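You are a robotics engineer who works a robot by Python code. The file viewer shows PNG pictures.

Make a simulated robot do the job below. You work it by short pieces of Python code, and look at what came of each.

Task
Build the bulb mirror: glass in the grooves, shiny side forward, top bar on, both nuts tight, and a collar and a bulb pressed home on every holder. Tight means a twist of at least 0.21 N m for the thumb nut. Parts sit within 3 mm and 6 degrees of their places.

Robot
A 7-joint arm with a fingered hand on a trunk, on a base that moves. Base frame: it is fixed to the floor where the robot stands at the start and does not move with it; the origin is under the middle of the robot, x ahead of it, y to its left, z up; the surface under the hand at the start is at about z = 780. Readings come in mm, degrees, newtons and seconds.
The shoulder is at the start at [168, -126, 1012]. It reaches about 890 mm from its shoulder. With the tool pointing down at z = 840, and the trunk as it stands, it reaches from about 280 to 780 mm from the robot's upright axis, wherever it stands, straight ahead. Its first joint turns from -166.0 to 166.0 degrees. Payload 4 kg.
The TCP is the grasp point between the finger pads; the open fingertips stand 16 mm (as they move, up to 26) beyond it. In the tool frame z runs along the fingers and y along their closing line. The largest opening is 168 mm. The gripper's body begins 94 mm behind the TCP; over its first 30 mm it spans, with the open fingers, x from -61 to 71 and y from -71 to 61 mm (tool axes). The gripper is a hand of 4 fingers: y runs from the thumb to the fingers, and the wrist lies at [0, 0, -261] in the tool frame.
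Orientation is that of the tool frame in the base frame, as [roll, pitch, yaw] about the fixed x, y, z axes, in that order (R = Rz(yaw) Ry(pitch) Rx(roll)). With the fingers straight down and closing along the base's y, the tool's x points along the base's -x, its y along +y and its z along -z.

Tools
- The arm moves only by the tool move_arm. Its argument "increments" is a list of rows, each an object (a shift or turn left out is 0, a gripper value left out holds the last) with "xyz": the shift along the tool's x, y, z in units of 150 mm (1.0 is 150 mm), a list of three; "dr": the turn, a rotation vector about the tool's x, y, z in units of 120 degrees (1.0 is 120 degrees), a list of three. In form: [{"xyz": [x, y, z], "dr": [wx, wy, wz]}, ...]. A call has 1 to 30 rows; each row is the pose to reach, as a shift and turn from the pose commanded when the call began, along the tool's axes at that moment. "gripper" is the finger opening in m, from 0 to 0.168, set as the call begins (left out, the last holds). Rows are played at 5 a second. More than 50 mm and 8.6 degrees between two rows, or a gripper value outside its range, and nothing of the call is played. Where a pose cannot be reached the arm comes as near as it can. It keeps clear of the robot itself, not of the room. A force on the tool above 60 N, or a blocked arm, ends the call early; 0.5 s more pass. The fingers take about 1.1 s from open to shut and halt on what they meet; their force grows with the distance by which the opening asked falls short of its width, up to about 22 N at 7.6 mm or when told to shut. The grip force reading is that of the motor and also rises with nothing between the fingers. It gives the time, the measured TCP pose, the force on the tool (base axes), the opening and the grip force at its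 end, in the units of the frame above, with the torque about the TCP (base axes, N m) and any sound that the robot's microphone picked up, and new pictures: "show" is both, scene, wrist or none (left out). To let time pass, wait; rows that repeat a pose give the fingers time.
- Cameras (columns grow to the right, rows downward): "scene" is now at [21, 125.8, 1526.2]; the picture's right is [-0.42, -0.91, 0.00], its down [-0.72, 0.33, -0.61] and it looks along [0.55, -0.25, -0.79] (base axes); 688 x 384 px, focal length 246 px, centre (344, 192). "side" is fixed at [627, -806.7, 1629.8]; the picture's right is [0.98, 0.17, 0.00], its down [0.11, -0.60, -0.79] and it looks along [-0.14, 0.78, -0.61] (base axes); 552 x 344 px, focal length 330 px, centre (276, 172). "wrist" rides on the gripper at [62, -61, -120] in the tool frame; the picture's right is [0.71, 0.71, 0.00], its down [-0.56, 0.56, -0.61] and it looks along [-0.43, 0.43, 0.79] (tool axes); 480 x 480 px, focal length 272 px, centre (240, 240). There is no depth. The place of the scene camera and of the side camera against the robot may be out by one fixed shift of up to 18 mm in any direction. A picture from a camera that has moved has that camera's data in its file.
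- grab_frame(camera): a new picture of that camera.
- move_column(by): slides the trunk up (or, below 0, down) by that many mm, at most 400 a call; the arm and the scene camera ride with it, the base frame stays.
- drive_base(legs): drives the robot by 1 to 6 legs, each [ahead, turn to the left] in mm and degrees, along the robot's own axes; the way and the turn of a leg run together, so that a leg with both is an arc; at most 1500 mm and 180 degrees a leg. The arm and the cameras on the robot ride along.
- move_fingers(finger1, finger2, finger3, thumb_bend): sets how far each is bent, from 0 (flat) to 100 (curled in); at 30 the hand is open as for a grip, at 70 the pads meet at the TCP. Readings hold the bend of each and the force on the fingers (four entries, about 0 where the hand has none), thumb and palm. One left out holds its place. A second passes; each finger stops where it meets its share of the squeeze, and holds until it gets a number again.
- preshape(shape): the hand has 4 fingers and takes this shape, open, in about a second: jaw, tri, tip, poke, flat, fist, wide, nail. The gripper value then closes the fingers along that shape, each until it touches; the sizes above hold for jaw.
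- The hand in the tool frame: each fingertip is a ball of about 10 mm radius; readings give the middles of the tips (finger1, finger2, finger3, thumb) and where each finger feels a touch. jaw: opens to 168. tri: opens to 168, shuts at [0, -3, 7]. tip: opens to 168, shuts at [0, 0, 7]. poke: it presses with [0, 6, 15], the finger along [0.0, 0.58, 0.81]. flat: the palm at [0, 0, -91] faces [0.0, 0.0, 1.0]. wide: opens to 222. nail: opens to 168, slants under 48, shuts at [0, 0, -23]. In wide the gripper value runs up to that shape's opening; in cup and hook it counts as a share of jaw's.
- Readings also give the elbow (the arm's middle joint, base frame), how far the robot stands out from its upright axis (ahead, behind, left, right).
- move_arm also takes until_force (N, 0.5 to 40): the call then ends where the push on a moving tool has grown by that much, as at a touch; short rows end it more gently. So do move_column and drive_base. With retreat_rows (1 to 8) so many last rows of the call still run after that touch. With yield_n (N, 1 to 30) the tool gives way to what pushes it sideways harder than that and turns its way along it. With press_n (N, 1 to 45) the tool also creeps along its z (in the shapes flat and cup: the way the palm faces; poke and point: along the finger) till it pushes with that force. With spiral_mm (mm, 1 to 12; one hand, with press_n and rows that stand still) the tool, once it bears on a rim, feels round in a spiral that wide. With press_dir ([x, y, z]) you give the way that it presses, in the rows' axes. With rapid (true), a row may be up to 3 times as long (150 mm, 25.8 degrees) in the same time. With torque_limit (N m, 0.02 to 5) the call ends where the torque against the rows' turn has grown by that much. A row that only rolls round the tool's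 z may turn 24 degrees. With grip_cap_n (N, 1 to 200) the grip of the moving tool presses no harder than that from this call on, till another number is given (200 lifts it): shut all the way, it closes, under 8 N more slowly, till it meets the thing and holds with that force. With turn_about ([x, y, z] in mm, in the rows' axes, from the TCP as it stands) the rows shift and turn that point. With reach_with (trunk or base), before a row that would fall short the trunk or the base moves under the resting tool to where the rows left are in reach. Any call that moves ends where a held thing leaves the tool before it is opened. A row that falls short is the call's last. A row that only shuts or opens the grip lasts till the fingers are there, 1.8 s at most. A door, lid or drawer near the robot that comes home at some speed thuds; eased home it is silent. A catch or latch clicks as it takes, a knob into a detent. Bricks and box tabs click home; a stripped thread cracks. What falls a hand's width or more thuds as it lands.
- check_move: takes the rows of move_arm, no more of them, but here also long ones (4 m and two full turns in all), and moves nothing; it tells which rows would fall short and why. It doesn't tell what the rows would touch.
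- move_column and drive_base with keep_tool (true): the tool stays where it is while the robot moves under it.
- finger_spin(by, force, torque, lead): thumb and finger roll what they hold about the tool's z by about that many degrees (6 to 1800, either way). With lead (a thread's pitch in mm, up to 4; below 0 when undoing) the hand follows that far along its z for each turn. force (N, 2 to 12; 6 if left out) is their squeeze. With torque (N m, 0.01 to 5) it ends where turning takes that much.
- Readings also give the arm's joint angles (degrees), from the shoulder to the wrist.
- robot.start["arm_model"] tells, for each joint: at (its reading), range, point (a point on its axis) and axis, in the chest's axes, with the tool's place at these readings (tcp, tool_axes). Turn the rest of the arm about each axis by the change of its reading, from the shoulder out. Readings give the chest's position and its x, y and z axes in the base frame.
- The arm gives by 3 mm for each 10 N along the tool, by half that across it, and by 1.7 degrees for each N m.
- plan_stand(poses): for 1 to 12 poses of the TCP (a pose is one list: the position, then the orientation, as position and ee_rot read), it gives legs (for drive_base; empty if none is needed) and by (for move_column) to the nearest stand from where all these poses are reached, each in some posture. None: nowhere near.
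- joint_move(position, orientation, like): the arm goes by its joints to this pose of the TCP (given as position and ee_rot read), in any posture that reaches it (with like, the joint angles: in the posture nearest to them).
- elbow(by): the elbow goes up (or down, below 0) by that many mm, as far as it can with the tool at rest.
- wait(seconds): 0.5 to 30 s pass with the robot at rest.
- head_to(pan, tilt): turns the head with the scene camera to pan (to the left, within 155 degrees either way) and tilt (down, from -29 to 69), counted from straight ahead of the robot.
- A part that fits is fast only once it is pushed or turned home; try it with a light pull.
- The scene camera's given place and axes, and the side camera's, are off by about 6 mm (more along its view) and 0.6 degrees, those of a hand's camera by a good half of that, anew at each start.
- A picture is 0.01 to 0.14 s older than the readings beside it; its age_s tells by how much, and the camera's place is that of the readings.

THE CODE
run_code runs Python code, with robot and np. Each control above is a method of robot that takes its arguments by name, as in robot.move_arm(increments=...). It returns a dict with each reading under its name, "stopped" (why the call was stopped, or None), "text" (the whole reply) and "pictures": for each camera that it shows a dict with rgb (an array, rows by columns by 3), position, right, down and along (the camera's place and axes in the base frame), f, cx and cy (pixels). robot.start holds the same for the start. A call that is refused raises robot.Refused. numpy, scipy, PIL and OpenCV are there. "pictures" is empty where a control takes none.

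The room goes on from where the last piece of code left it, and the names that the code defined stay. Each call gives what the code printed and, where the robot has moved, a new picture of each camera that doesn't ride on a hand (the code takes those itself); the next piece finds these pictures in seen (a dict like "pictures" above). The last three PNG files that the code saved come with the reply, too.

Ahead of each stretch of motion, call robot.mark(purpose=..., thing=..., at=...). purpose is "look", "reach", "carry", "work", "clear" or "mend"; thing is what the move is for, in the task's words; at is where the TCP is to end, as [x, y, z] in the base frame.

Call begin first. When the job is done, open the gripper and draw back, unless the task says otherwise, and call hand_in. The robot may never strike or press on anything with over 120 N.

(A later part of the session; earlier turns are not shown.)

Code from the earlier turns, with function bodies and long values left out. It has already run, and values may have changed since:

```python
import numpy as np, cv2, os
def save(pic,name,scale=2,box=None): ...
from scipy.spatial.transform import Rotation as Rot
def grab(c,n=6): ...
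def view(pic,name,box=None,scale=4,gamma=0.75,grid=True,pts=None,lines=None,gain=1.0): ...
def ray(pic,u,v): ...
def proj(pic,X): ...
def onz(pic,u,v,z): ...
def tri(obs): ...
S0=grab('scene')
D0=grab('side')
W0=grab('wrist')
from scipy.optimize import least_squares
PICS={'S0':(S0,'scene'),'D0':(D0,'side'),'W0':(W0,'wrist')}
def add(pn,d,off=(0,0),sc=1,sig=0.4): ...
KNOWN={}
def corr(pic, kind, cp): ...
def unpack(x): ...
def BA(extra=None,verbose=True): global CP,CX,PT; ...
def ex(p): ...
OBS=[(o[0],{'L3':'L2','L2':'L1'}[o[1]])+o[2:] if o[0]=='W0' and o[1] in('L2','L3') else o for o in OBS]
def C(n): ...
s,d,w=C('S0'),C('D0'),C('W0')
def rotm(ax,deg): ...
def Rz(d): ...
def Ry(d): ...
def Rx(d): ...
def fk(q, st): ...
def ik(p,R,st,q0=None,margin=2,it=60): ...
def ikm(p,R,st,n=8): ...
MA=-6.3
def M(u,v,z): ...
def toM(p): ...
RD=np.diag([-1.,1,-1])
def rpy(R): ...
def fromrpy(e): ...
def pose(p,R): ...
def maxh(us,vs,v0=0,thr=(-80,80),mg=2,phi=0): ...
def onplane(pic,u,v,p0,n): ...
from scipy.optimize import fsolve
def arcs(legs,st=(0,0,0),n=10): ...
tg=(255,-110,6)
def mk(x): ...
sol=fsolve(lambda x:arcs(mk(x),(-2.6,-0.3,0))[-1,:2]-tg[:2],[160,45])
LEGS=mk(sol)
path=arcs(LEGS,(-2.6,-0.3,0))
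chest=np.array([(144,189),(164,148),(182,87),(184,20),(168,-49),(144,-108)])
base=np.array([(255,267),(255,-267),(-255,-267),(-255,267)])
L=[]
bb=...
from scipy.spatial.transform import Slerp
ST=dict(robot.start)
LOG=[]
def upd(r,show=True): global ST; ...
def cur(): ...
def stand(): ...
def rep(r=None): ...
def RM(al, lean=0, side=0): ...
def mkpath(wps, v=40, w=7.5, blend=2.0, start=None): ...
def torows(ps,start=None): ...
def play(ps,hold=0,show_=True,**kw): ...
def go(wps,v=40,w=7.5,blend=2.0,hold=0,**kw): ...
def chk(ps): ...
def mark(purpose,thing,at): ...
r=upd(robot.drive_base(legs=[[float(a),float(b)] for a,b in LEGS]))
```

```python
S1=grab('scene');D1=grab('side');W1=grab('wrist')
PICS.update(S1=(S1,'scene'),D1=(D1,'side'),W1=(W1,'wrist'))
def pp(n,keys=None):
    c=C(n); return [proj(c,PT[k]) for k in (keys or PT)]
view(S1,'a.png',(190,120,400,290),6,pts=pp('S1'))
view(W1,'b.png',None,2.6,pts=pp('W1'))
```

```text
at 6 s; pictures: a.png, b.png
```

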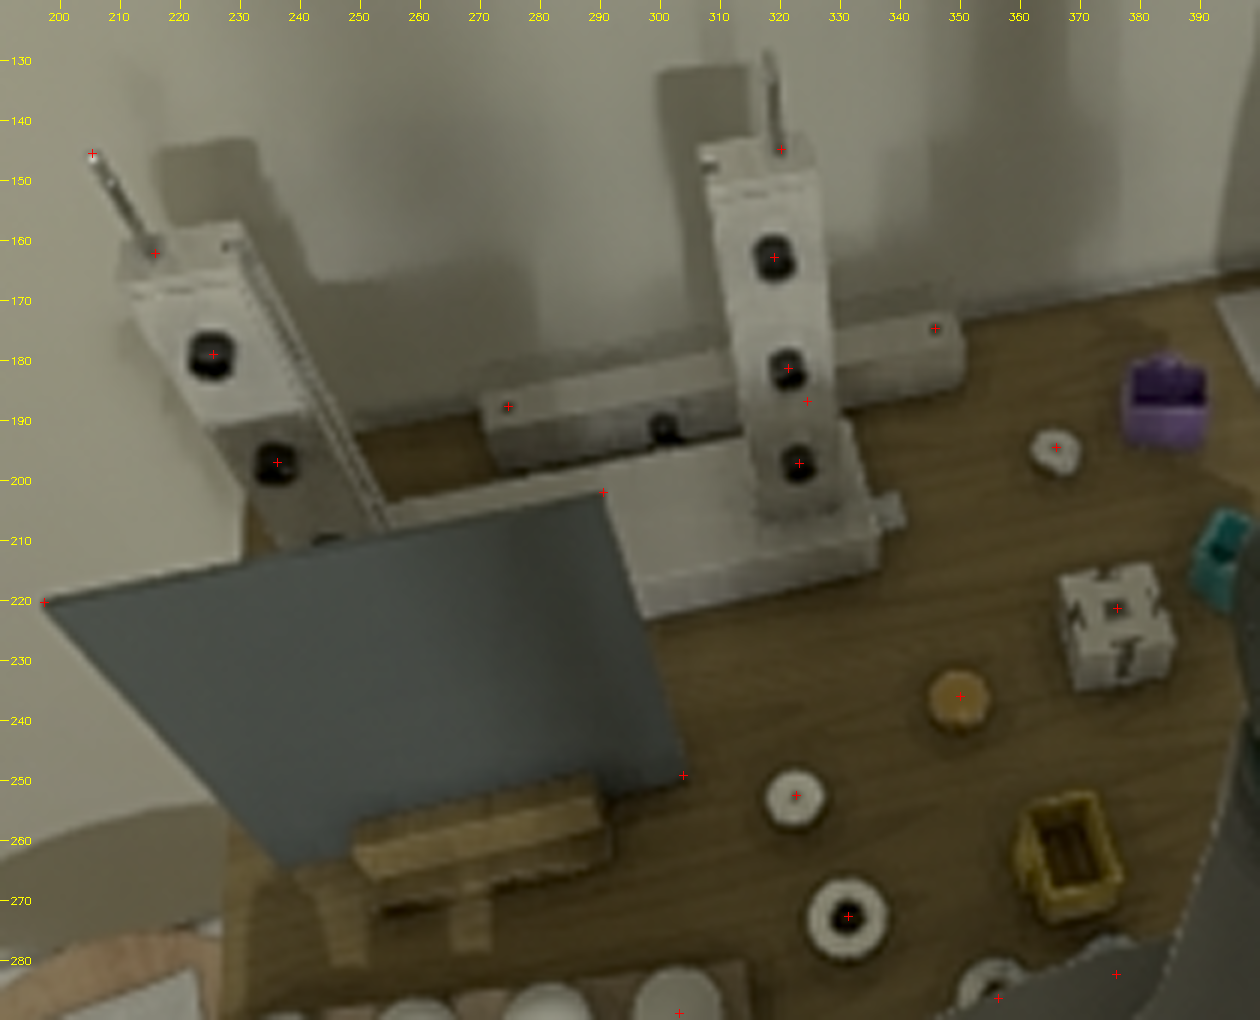

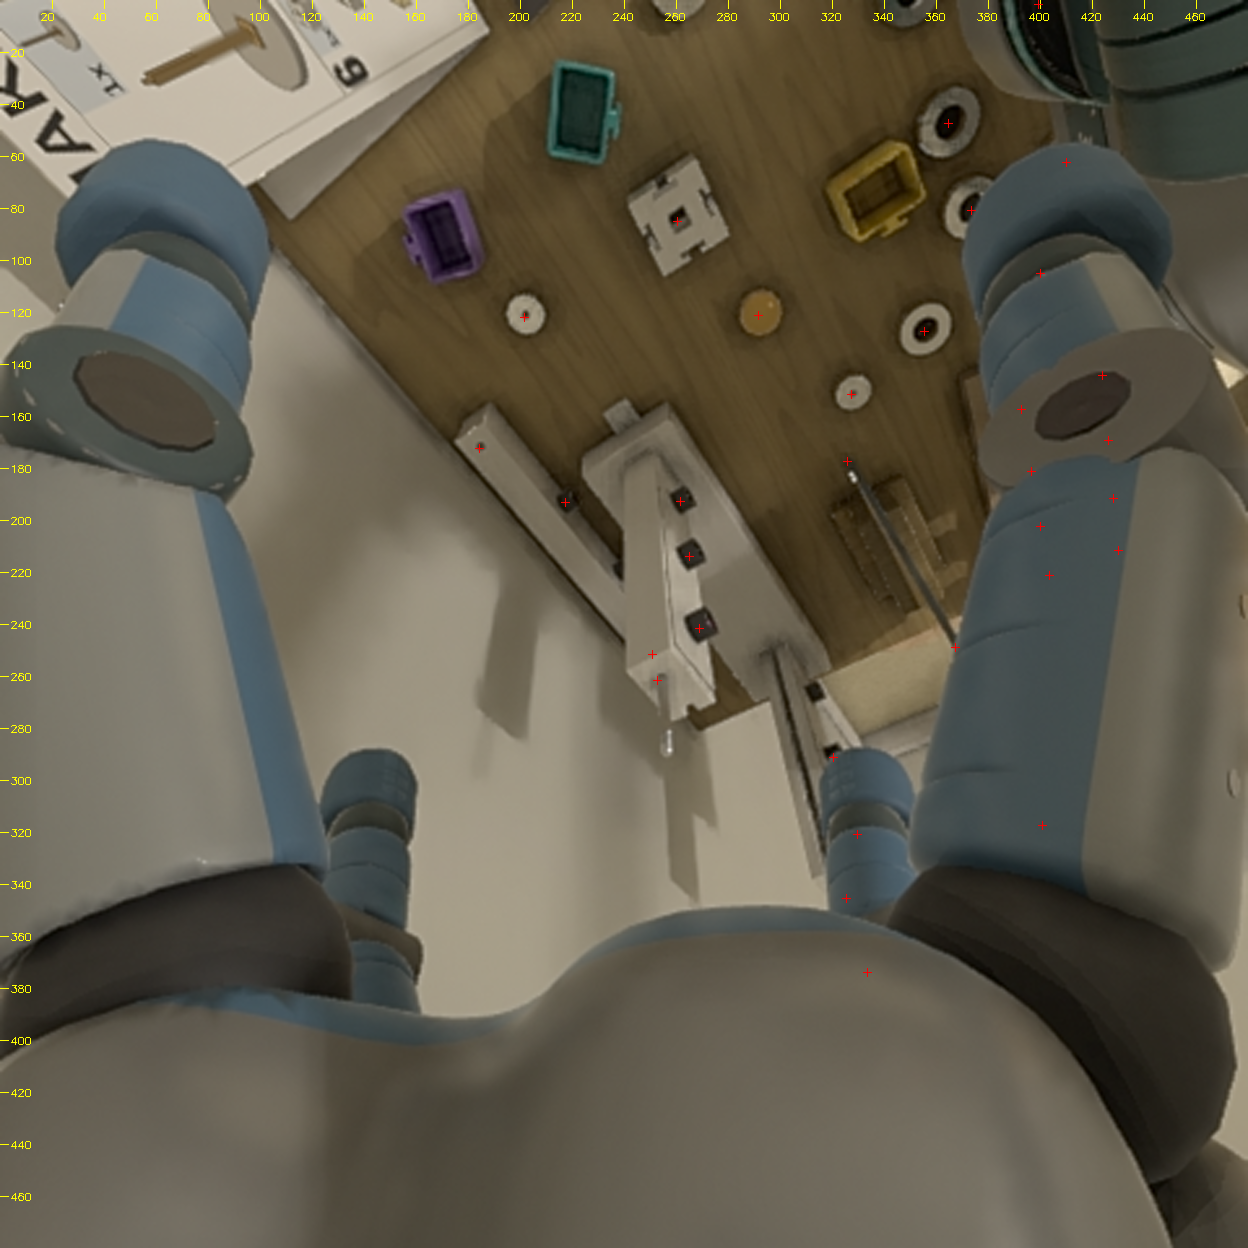

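```python
view(W1,'a.png',(220,140,380,310),7.5,gamma=0.8)
view(W1,'b.png',(235,240,285,300),20,gamma=1.0,gain=1.3)
view(S1,'c.png',(195,120,335,190),9,gamma=1.2,gain=1.4)
```

```text
at 6 s; pictures: a.png, b.png, c.png
```

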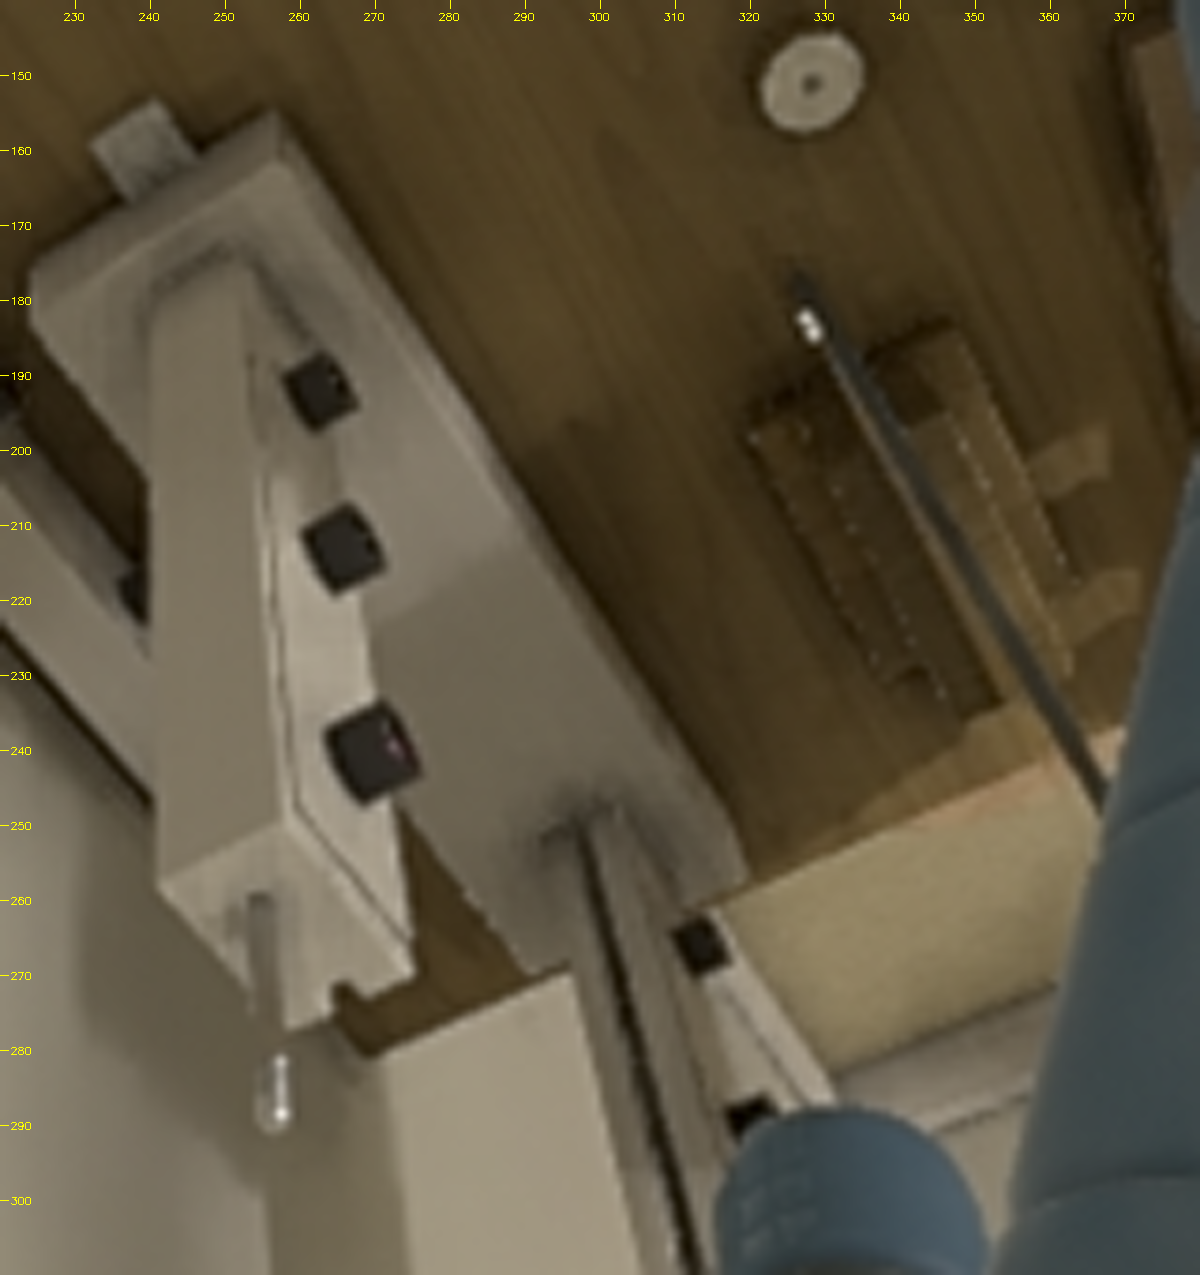

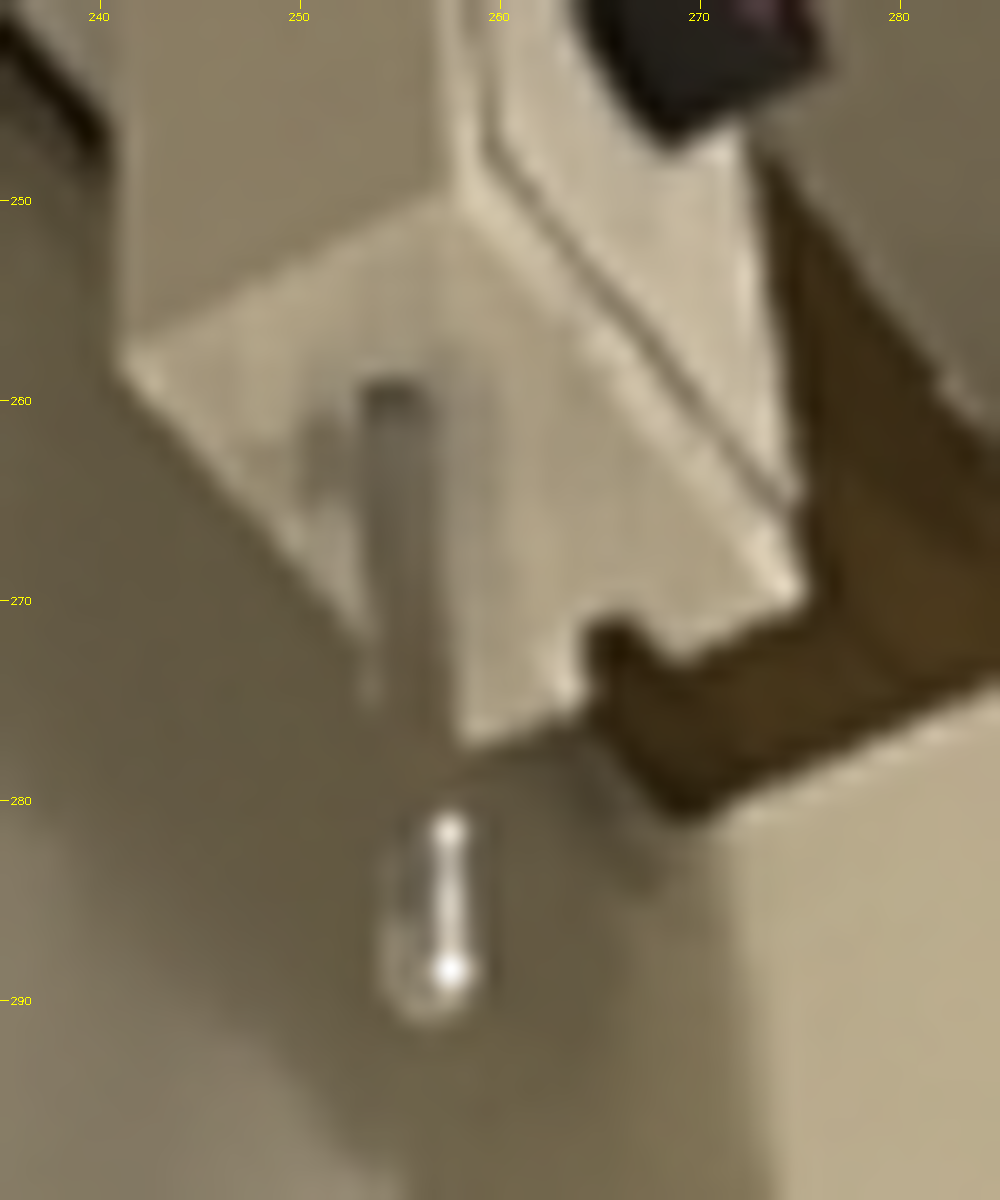

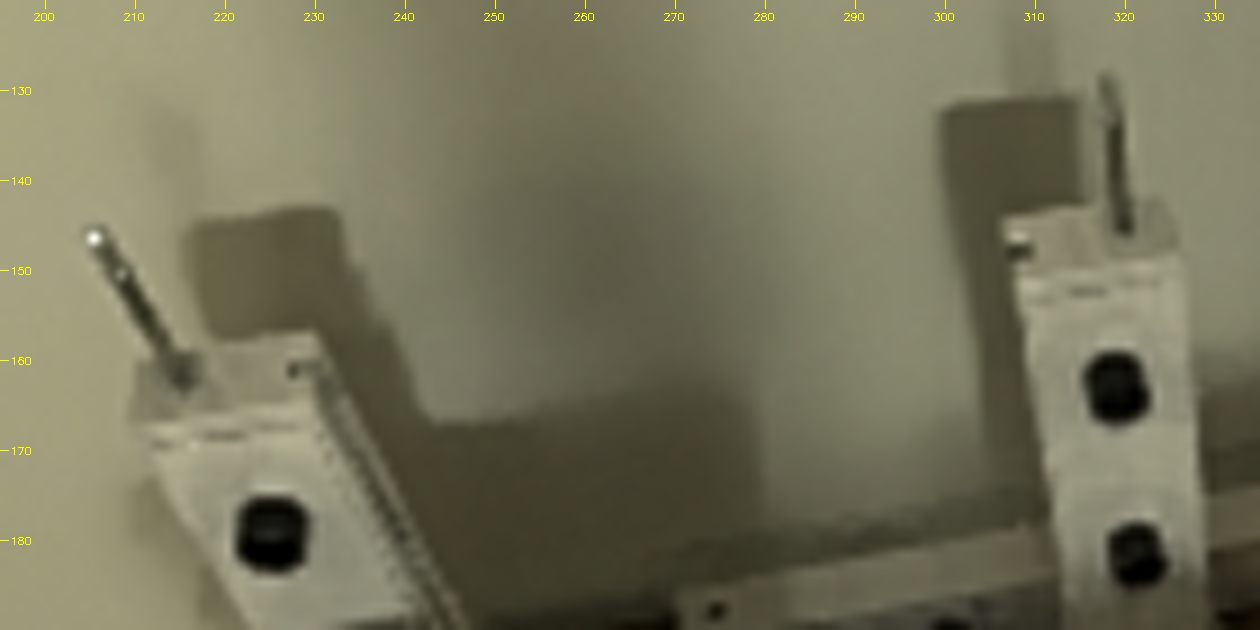

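```python
add('W1',dict(sR=(425,980),sRb=(395,415),pRof=(462,188),pRif=(812,598),pRob=(115,360)),(235,240),20,0.5)
add('W1',dict(R1=(373,752),R2=(343,549),R3=(320,391),nA=(812,83),gTR=(810,322),fbT=(285,160),fbB=(274,110)),(220,140),7.5,0.5)
add('W1',dict(nB=(525,314),gold=(760,312),cube=(679,217),c1=(925,329),c5=(949,122),hR=(481,446)),(0,0),2.6,0.6)
add('S1',dict(sL=(95,237),sLb=(183,378),sR=(1107,82),sRb=(1125,230),L1=(272,534),R1=(1117,387),R2=(1137,555),hL=(716,610),pRof=(1182,256),pRif=(1013,276)),(195,120),9,0.5)
add('S1',dict(L2=(275,464),R3=(798,464),hR=(935,329),gTL=(42,602),gTR=(603,492),gBR=(688,778),nA=(795,798),nB=(1056,449),gold=(960,697),cube=(1116,608),c1=(847,917),fbT=(880,533),fbB=(878,570)),(190,120),6,0.5)
add('S0',dict(sR=(826,66),fbT=(973,715),fbB=(976,762)),(205,65),8,0.7); add('D0',dict(fbT=(272,872),fbB=(263,918)),(300,100),6,0.7); add('W0',dict(fbT=(397,335),fbB=(413,295)),(80,150),5,0.7)
def BA(extra=None,verbose=True,pn=(0.4,0.08)):
    global CP,PT,CX,PC
    names=sorted({o[1] for o in OBS if o[1] not in KNOWN})
    names=[n for n in names if sum(o[1]==n for o in OBS)>=2]
    obs=[o for o in OBS if o[1] in names or o[1] in KNOWN]
    X0=[PT[n] if n in PT else tri([(PICS[o[0]][0],o[2],o[3]) for o in obs if o[1]==n])[0] for n in names]
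    pk=sorted({o[0] for o in obs}); npk=len(pk); kn=list(KNOWN); alln=names+kn
    KX=np.array([KNOWN[k] for k in kn]).reshape(-1,3)
    ci=np.array([pk.index(o[0]) for o in obs]); pi=np.array([alln.index(o[1]) for o in obs]); UV=np.array([o[2:4] for o in obs]); SG=np.array([o[4] for o in obs])[:,None]
    R0=[]
    for k in pk:
        p=PICS[k][0]; U,_,Vt=np.linalg.svd(np.stack([p['right'],p['down'],p['along']],1)); R0.append(U@Vt)
    R0=np.array(R0); P0=np.array([PICS[k][0]['position'] for k in pk]); kd=np.array([['scene','side','wrist'].index(PICS[k][1]) for k in pk])
    F=np.array([PICS[k][0]['f'] for k in pk]); CC=np.array([[PICS[k][0]['cx'],PICS[k][0]['cy']] for k in pk])
    x0=np.concatenate([CX,np.zeros(6*npk),np.ravel(X0)]); m=21+6*npk
    pri=np.concatenate([[4,4,6,.45,.45,.45]*2+[2.2,2.2,3.5,.25,.25,.25]+[8,8,8]]+[([pn[0]]*3+[pn[1]]*3 if kk!=1 else [.01]*6) for kk in kd])
    def f(x,ret=False):
        e=x[:18].reshape(3,6)[kd]+x[21:m].reshape(-1,6)
        pos=P0+np.einsum('nij,nj->ni',R0,e[:,:3])+np.outer(kd!=2,x[18:21]); R=R0@Rot.from_rotvec(np.radians(e[:,3:])).as_matrix()
        X=np.vstack([x[m:].reshape(-1,3),KX]); dc=np.einsum('nji,nj->ni',R[ci],X[pi]-pos[ci])
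        r=(CC[ci]+F[ci,None]*dc[:,:2]/dc[:,2:]-UV)/SG
        pts=dict(zip(alln,X))
        if ret: return pts,r,pos,R
        return np.concatenate([r.ravel(),x[:m]/pri,extra(pts) if extra else []])
    s_=least_squares(f,x0,loss='soft_l1',f_scale=2,x_scale='jac')
    pts,r,pos,R=f(s_.x,True); PT=dict(PT); PT.update(pts); CX=s_.x[:21]; CP=unpack(CX); PC={}
    for i,k in enumerate(pk):
        q=dict(PICS[k][0]); q['position']=pos[i]; q['right'],q['down'],q['along']=R[i].T; PC[k]=q
    if verbose:
        with np.printoptions(precision=2): print(CP)
        print('rms',np.sqrt(np.mean(np.square(r))))
        for o,e in zip(obs,r):
            if np.linalg.norm(e)>2.2: print('big',o[:2],e*o[4])
PC={}
def C(n): return PC[n] if n in PC else corr(PICS[n][0],PICS[n][1],CP)
BA(ex)
for k in sorted(PT):
    if k[0] not in 'bc': print(k,toM(PT[k]))
w1=C('W1'); zt=toM(PT['pRif'])[2]
for nm,(u,v) in dict(lipF=(680,665),lipB=(565,718),botF=(632,612),botB=(583,630),ib=(455,755)).items(): print(nm,toM(onz(w1,235+u/20,240+v/20,zt)))
```

```text
{'scene': (array([-0.86, -0.79, -1.06]), array([0.11, 0.01, 0.09])), 'side': (array([-0.38,  2.01,  4.09]), array([-0.34,  0.13,  0.26])), 'wrist': (array([-0.18,  0.14, -1.44]), array([0.03, 0.35, 0.09])), 'shift': array([ 1.76,  2.74, -7.71])}
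rms 8.538849273789612
big ('D0', 'gTR') [2.4 2.8]
big ('W0', 'gTR') [-2.5 -2.4]
big ('W1', 'gTR') [32.8 63.3]
L1 [ -27.1  125.3 1039.8]
L2 [-27.3 125.4 959.9]
R1 [ -28.1 -124.7 1041.3]
R2 [ -28.1 -125.1  961.6]
R3 [ -27.8 -124.8  880.4]
TR [  76.7 -144.5  802.6]
fbB [ -43.3 -163.6  782. ]
fbT [ -44.1 -163.8  820.3]
gBR [-152.8  -33.9  791.6]
gTL [-150.8  176.8 1050.4]
gTR [-143.8  -34.5 1043.5]
gold [-143.  -188.6  794.1]
hL [ 99.1  36.9 823.3]
hR [  98.1 -233.2  825. ]
nA [-179.1  -88.9  794.6]
nB [  10.1 -289.5  794.3]
pRif [ -19.7  -99.9 1082.9]
pRof [ -18.9 -149.2 1082. ]
sL [  -3.4  136.3 1136.4]
sLb [  -2.5  135.4 1081.1]
sR [  -3.2 -133.9 1137.1]
sRb [  -3.8 -134.5 1082.8]
lipF [  -8.3 -100.  1082.9]
lipB [   1.9 -100.  1082.9]
botF [  -8.1 -106.9 1082.9]
botB [  -4.1 -107.3 1082.9]
ib [  11.1 -101.2 1082.9]
at 6 s; pictures: none, as the robot has not moved
```

```python
OBS=[o for o in OBS if not(o[0]=='W1' and o[1]=='gTR')]
PT['gTR']=M(-149,-35,1053)
BA(ex)
for k in sorted(PT):
    if k[0] not in 'bc': print(k,toM(PT[k]))
p,R=cur(); tips=[p+R@np.array(t) for t in ST['fingertips']]
print([proj(W1,t) for t in tips]); print([proj(C('W1'),t) for t in tips])
def circ3(c,n,r,N=24):
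    n=np.array(n,float);n/=np.linalg.norm(n); a=np.cross(n,[0.3,0.5,0.8]);a/=np.linalg.norm(a);b=np.cross(n,a)
    return [np.array(c)+r*(np.cos(t)*a+np.sin(t)*b) for t in np.linspace(0,2*np.pi,N+1)]
def poly(cam,P3): 
    q=[proj(cam,x) for x in P3]; return list(zip(q[:-1],q[1:]))
def ball(cam,c,r): return poly(cam,circ3(c,np.array(c)-cam['position'],r))
L=sum([ball(C('W1'),t,10) for t in tips],[])
view(W1,'a.png',(0,40,480,340),2.7,lines=L)
L=sum([ball(C('D1'),t,10) for t in tips],[])
view(D1,'b.png',(280,100,410,200),9,lines=L)
L=sum([ball(C('S1'),t,10) for t in tips],[])
view(S1,'c.png',(340,50,460,140),9,lines=L)
```

```text
{'scene': (array([-0.6 , -1.18,  0.39]), array([ 0.23, -0.07,  0.16])), 'side': (array([-1.03,  1.43,  4.54]), array([-0.36,  0.27,  0.09])), 'wrist': (array([-0.25,  0.15, -1.37]), array([-0.01,  0.19,  0.02])), 'shift': array([ 0.79,  1.3 , -7.45])}
rms 0.2832347026344836
L1 [ -26.8  123.5 1041.6]
L2 [-26.6 123.7 961.7]
R1 [ -27.4 -126.2 1042.7]
R2 [ -27.2 -126.4  963. ]
R3 [ -26.6 -126.1  881.9]
TR [  78.  -145.5  804.8]
fbB [ -41.7 -164.8  783.5]
fbT [ -42.7 -165.   821.8]
gBR [-151.3  -35.1  793.1]
gTL [-150.1  174.8 1052. ]
gTR [-150.6  -36.5 1054.3]
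gold [-141.4 -189.6  795.4]
hL [100.3  35.6 825.5]
hR [  99.2 -234.3  826.9]
nA [-177.4  -90.1  795.7]
nB [  11.4 -290.4  796.1]
pRif [ -19.  -101.5 1083.9]
pRof [ -18.4 -150.7 1083.1]
sL [  -3.3  134.2 1138.4]
sLb [  -2.2  133.5 1083.2]
sR [  -2.9 -135.5 1138.3]
sRb [  -3.4 -136.  1084.2]
[array([396.6,  95.8]), array([332.9, 299.7]), array([148.4, 300.6]), array([81. , 94.6])]
[array([394.2,  96.9]), array([331.7, 298.6]), array([148.5, 299.7]), array([82.2, 95.2])]
at 6 s; pictures: a.png, b.png, c.png
```

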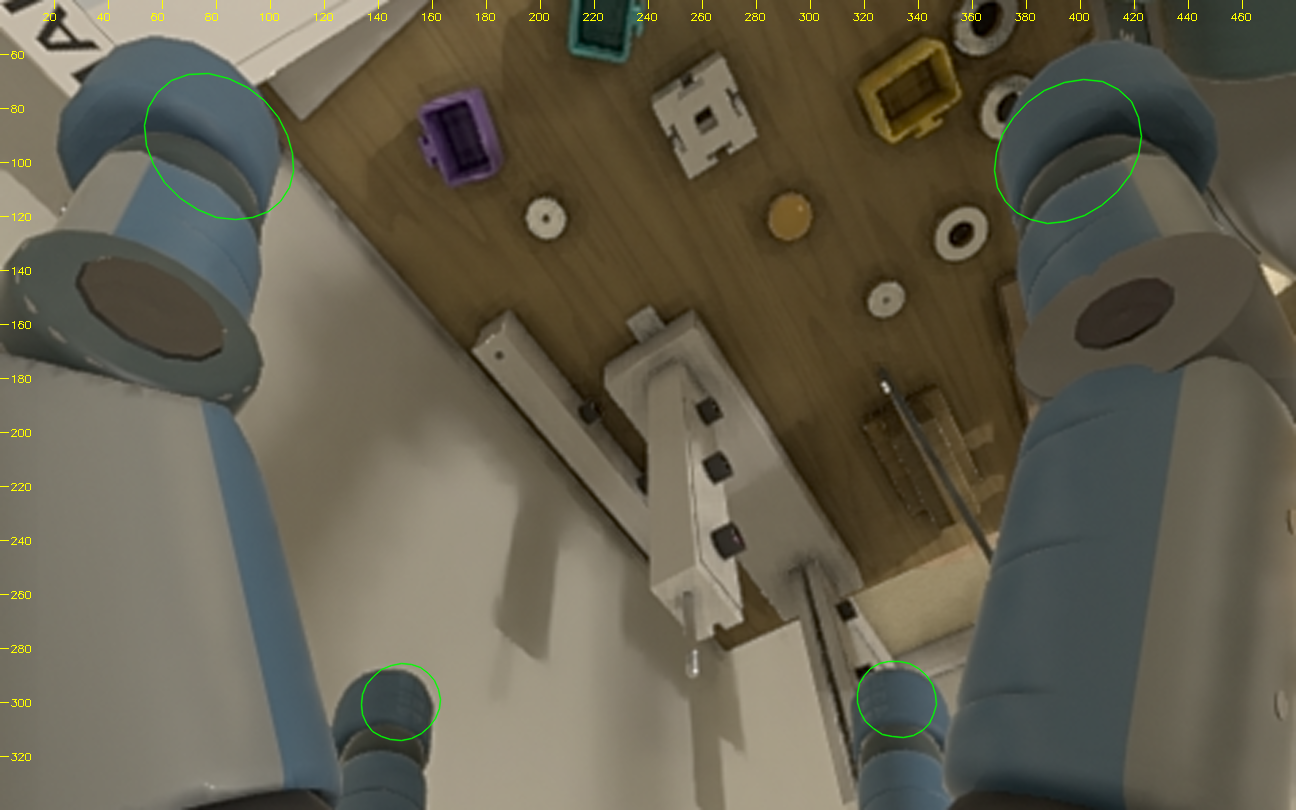

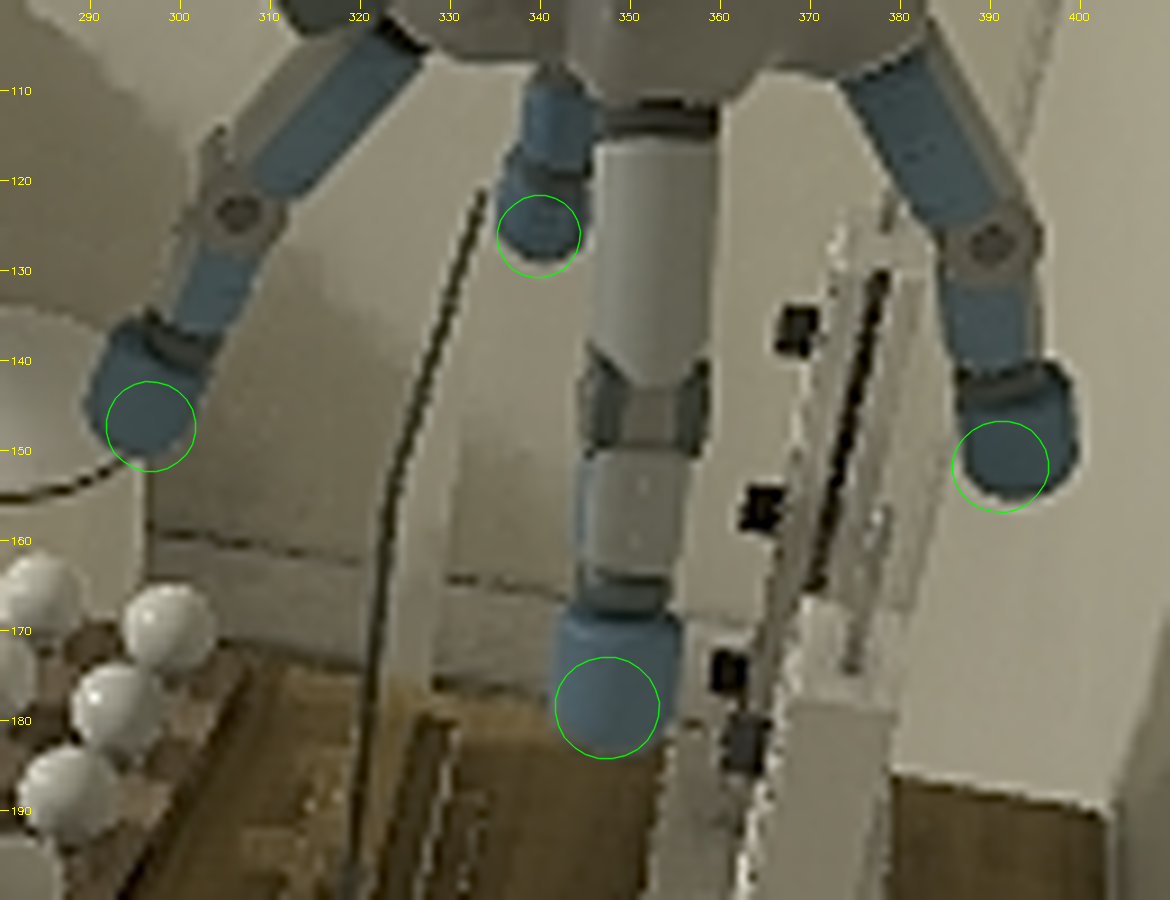

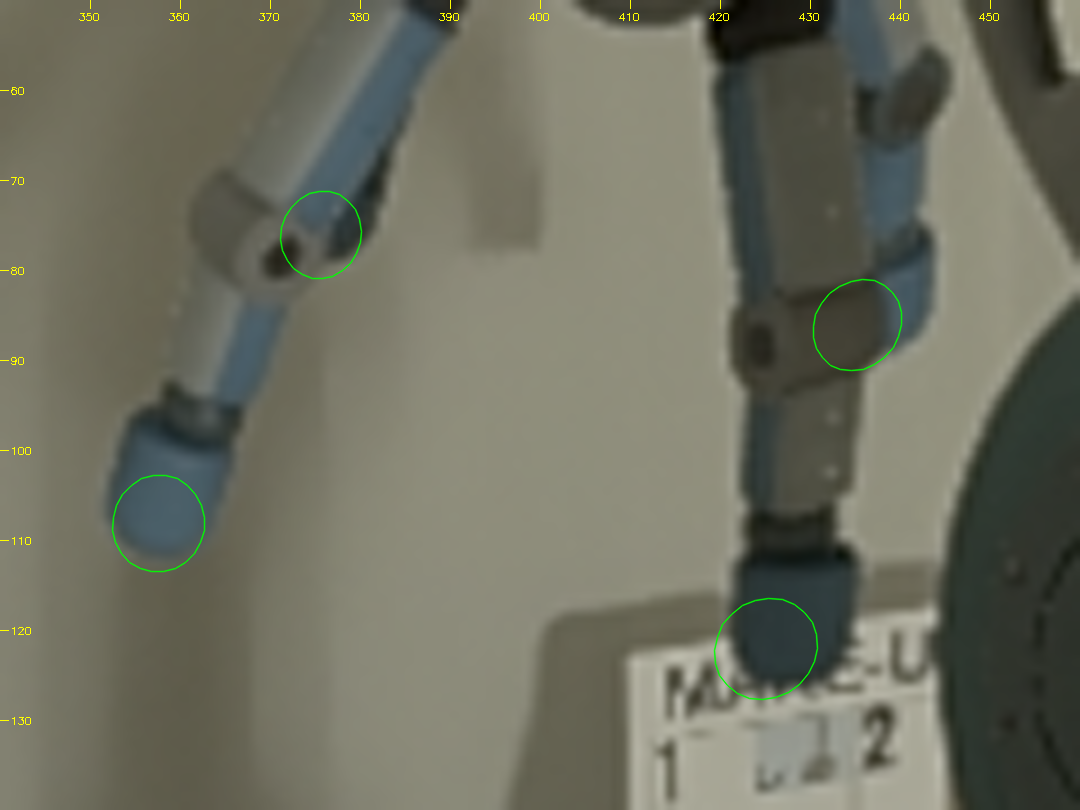

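```python
gc=toM((PT['gTL']+PT['gTR'])/2); print(gc)
ps=mkpath([(M(-130,-80,1200),RM(305)),(M(gc[0],gc[1],1105),RM(360))],v=30,w=7.5,blend=4)
print(len(ps)); r=chk(ps); print({k:v for k,v in r.items() if k!='text'})
def simpath(ps,q=None,st=None):
    q=np.array(ST['joint angles'] if q is None else q); st=st or stand(); out=[]
    for p,R in ps:
        q,e=ik(p,R,st,q,margin=1); out.append(np.r_[q,e])
    return np.array(out)
print(simpath(ps)[::3]); print(simpath(ps)[-1])
print(fk(ST['joint angles'],stand())[0],ST['position'])
```

```text
[-150.4   69.1 1053.2]
21
every row is in reach
fingertips at the last pose, as now bent (base frame): [[701.0, 57.0, 1099.0], [571.0, 72.0, 1099.0], [585.0, 202.0, 1099.0], [716.0, 188.0, 1099.0]]
{'stopped': None, 'every row is in reach': '', 'fingertips at the last pose, as now bent (base frame)': [[701.0, 57.0, 1099.0], [571.0, 72.0, 1099.0], [585.0, 202.0, 1099.0], [716.0, 188.0, 1099.0]], 'pictures': {}}
[[  56.1  -50.5   -8.    73.9   -0.5  114.   -96.3    0.4]
 [  53.2  -56.6  -10.9   79.2   -0.4  111.7 -100.7    0. ]
 [  47.5  -65.8  -13.3   85.6   -0.3  107.7 -107.8    0. ]
 [  41.2  -73.1  -12.4   88.8   -0.2  103.5 -116.3    0. ]
 [  36.1  -78.3   -8.7   91.3   -0.1   97.4 -127.9    0. ]
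 [  31.9  -80.9   -2.9   92.9   -2.7   90.  -140.6    0. ]
 [  28.3  -82.5    3.2   92.2   -0.3   84.6 -155.6    0.1]]
[  27.5  -82.6    4.6   91.9   -0.1   83.6 -158.7    0. ]
[ 667.8 -243.5 1259.2] [666.3, -241.5, 1258.6]
at 6 s; pictures: scene, side
```

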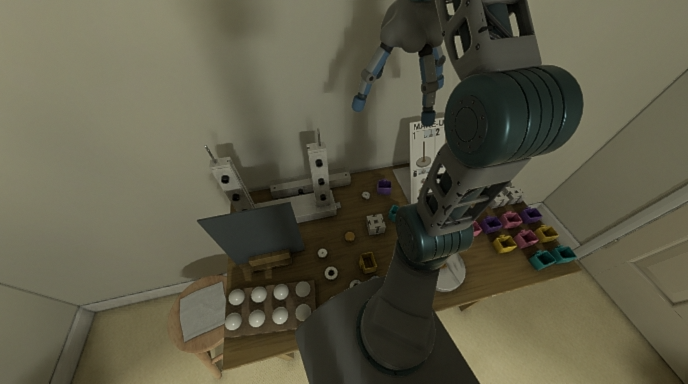

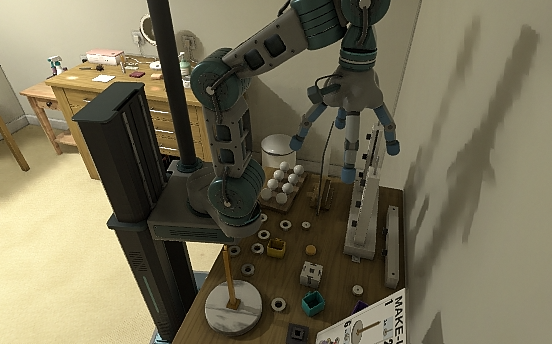

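```python
for lean in (0,2,3,4,5):
    R=RM(180,lean); p=M(-3,-1,1087)-R[:,2]*178
    print('lean',lean,toM(p),ikm(p,R,stand(),3))
    chk(mkpath([(p,R)],v=40))
```

```text
lean 0 [  -3.   -1. 1265.] (array([-23.1,  15.7,   5.9,  58.2,   0.8, 113. , -27.2]), np.float64(17.095815057331624))
would fall short: row 8, 9, 10 (row 8: joint 6 at its end (1 is at the shoulder); short by 39.0 mm and 7.0 degrees; no clear posture reaches the last pose from here; it does with the tool turned by [15.0, -2.0, 0.0] degrees about the base axes; with reach_with the robot looks for a place from which the rows are in reach)
fingertips at the last pose, as now bent (base frame): [[724.0, 116.0, 1259.0], [854.0, 101.0, 1259.0], [840.0, -29.0, 1259.0], [709.0, -15.0, 1259.0]]
lean 2 [  -9.2   -1.  1264.9] (array([-21.2,  12. ,   4.1,  59.6,  -1.3, 113. , -23.5]), np.float64(9.757659775789605))
would fall short: row 9, 10 (row 9: joint 6 at its end (1 is at the shoulder); short by 5.0 mm and 1.0 degrees; no clear posture reaches the last pose from here; it does with the base 100.0 mm ahead and 0.0 to the left; it does with the tool turned by [15.0, -2.0, 1.0] degrees about the base axes; with reach_with the robot looks for a place from which the rows are in reach)
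fingertips at the last pose, as now bent (base frame): [[718.0, 117.0, 1257.0], [848.0, 102.0, 1261.0], [834.0, -29.0, 1261.0], [703.0, -14.0, 1257.0]]
lean 3 [ -12.3   -1.  1264.8] (array([-16.8,   4.9,   4.7,  58.7,  -2.9, 113. , -19.4]), np.float64(4.002486274937074))
every row is in reach
fingertips at the last pose, as now bent (base frame): [[715.0, 117.0, 1255.0], [845.0, 102.0, 1262.0], [831.0, -28.0, 1262.0], [700.0, -14.0, 1255.0]]
lean 4 [ -15.4   -1.  1264.6] (array([-18.4,   7. ,   4.1,  59. ,  -3.9, 113. , -19. ]), np.float64(1.0127586152303154))
every row is in reach
fingertips at the last pose, as now bent (base frame): [[712.0, 117.0, 1254.0], [842.0, 103.0, 1263.0], [828.0, -28.0, 1263.0], [697.0, -13.0, 1254.0]]
lean 5 [ -18.5   -1.  1264.3] (array([-31.7,  26.9,   5.3,  57.5,  -3.6, 112.4, -25.8]), np.float64(0.0181698406083886))
every row is in reach
fingertips at the last pose, as now bent (base frame): [[709.0, 118.0, 1253.0], [839.0, 103.0, 1264.0], [825.0, -28.0, 1264.0], [695.0, -13.0, 1253.0]]
at 6 s; pictures: scene, side
```

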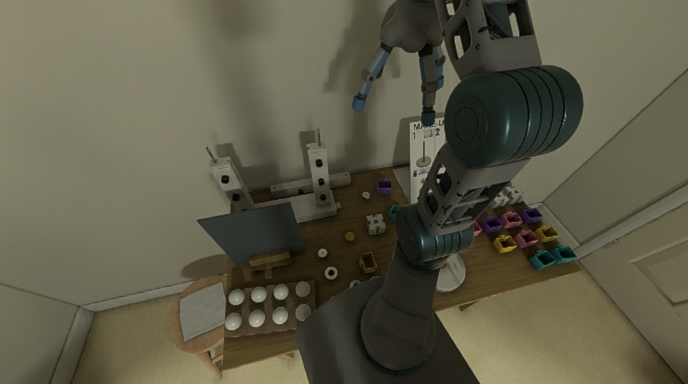

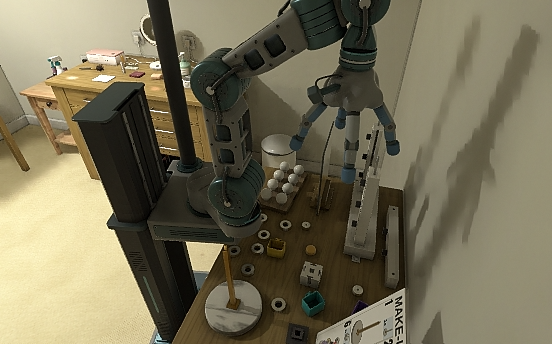

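```python
mark('reach','glass',M(gc[0],gc[1],972))
r=play(ps,gripper=0.055)
print(ST['fingertips'],ST['bend'])
W2=grab('wrist'); PICS['W2']=(W2,'wrist')
view(W2,'a.png',None,2.6,pts=pp('W2'))
D2=grab('side'); view(D2,'b.png',(270,40,420,230),6)
```

```text
t 10.4 M [-149.5   68.5 1107.3] rpy [179.7, 0.1, -51.4] F [0.6, 0.0, 0.4] T [-0.02, -0.02, 0.0] w 54.7 gf 0.0 stop None
   q [18.3, -71.3, -1.1, 97.9, -1.6, 83.2, -159.1] chest [256.1, -110.0, 1103.5] ff [0.0, 0.0, 0.0, 0.0, 0.0, 0.0]
   extra {"joints allow a turn about the tool's z of": [350.0, -10.0]}
[[36.5, -0.4, 7.3], [0.1, 37.7, 7.0], [-36.5, -0.3, 7.2], [-0.1, -36.8, 7.4]] [57.0, 57.0, 57.0, 57.0]
at 10 s; pictures: scene, side, a.png, b.png
```

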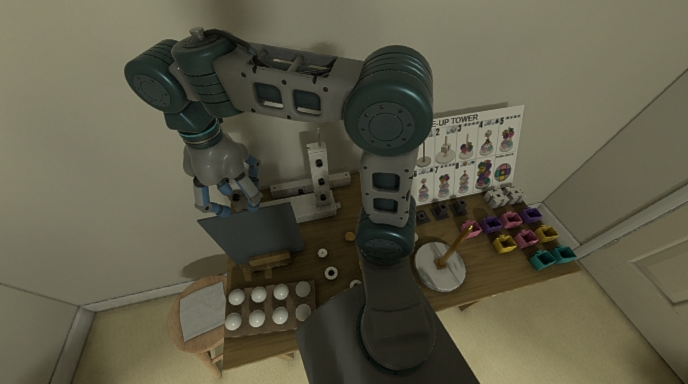

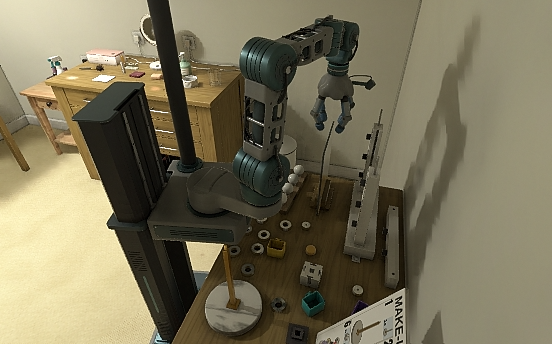

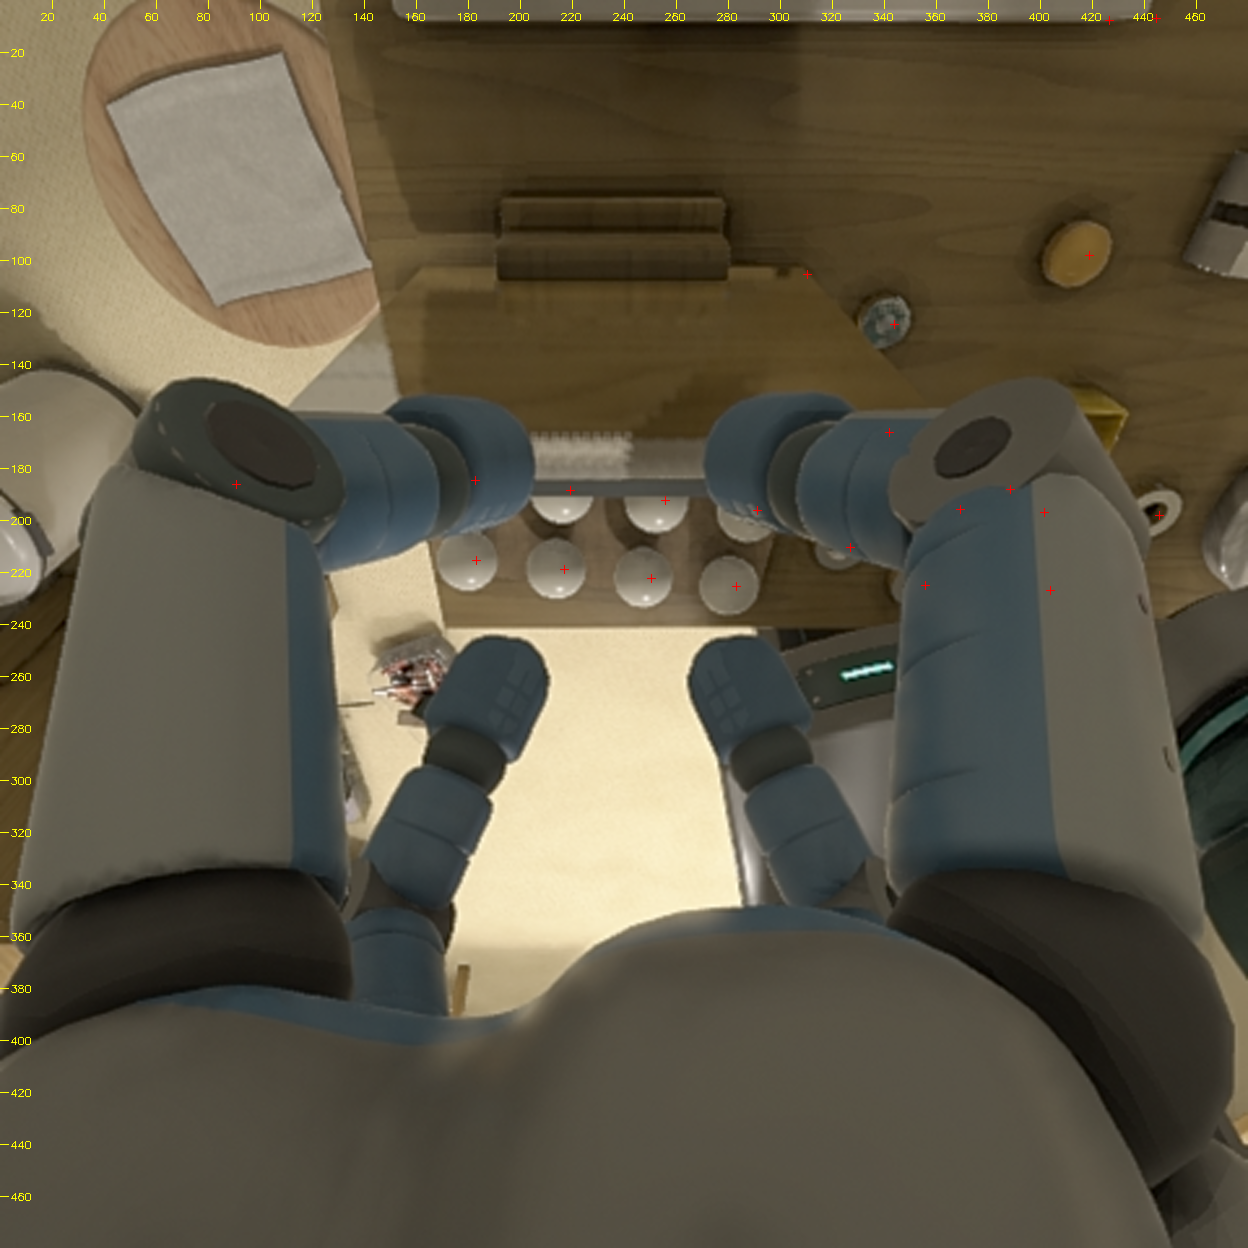

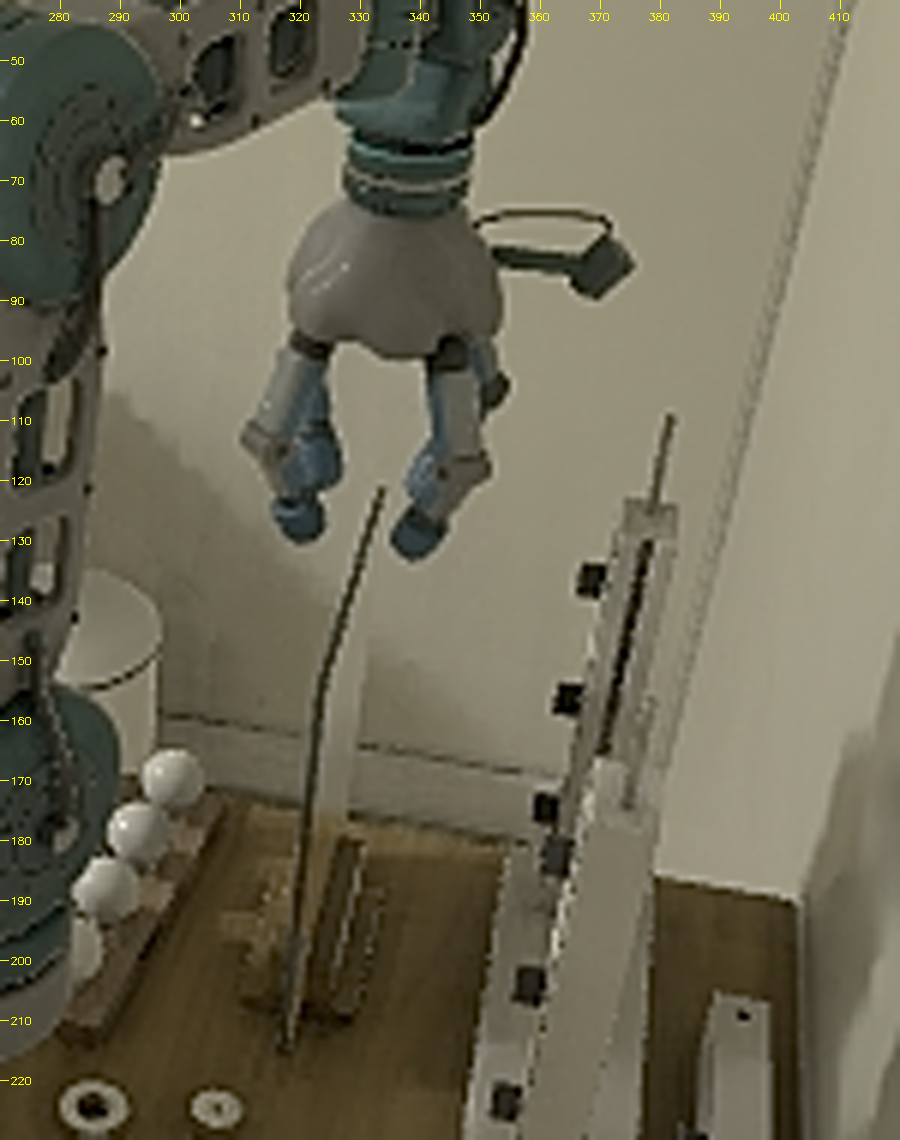

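```python
view(W2,'a.png',(150,170,310,250),8)
view(W2,'b.png',(290,0,480,210),6)
view(W2,'c.png',(100,60,380,170),4.5,gamma=0.9,gain=1.6)
```

```text
at 10 s; pictures: a.png, b.png, c.png
```

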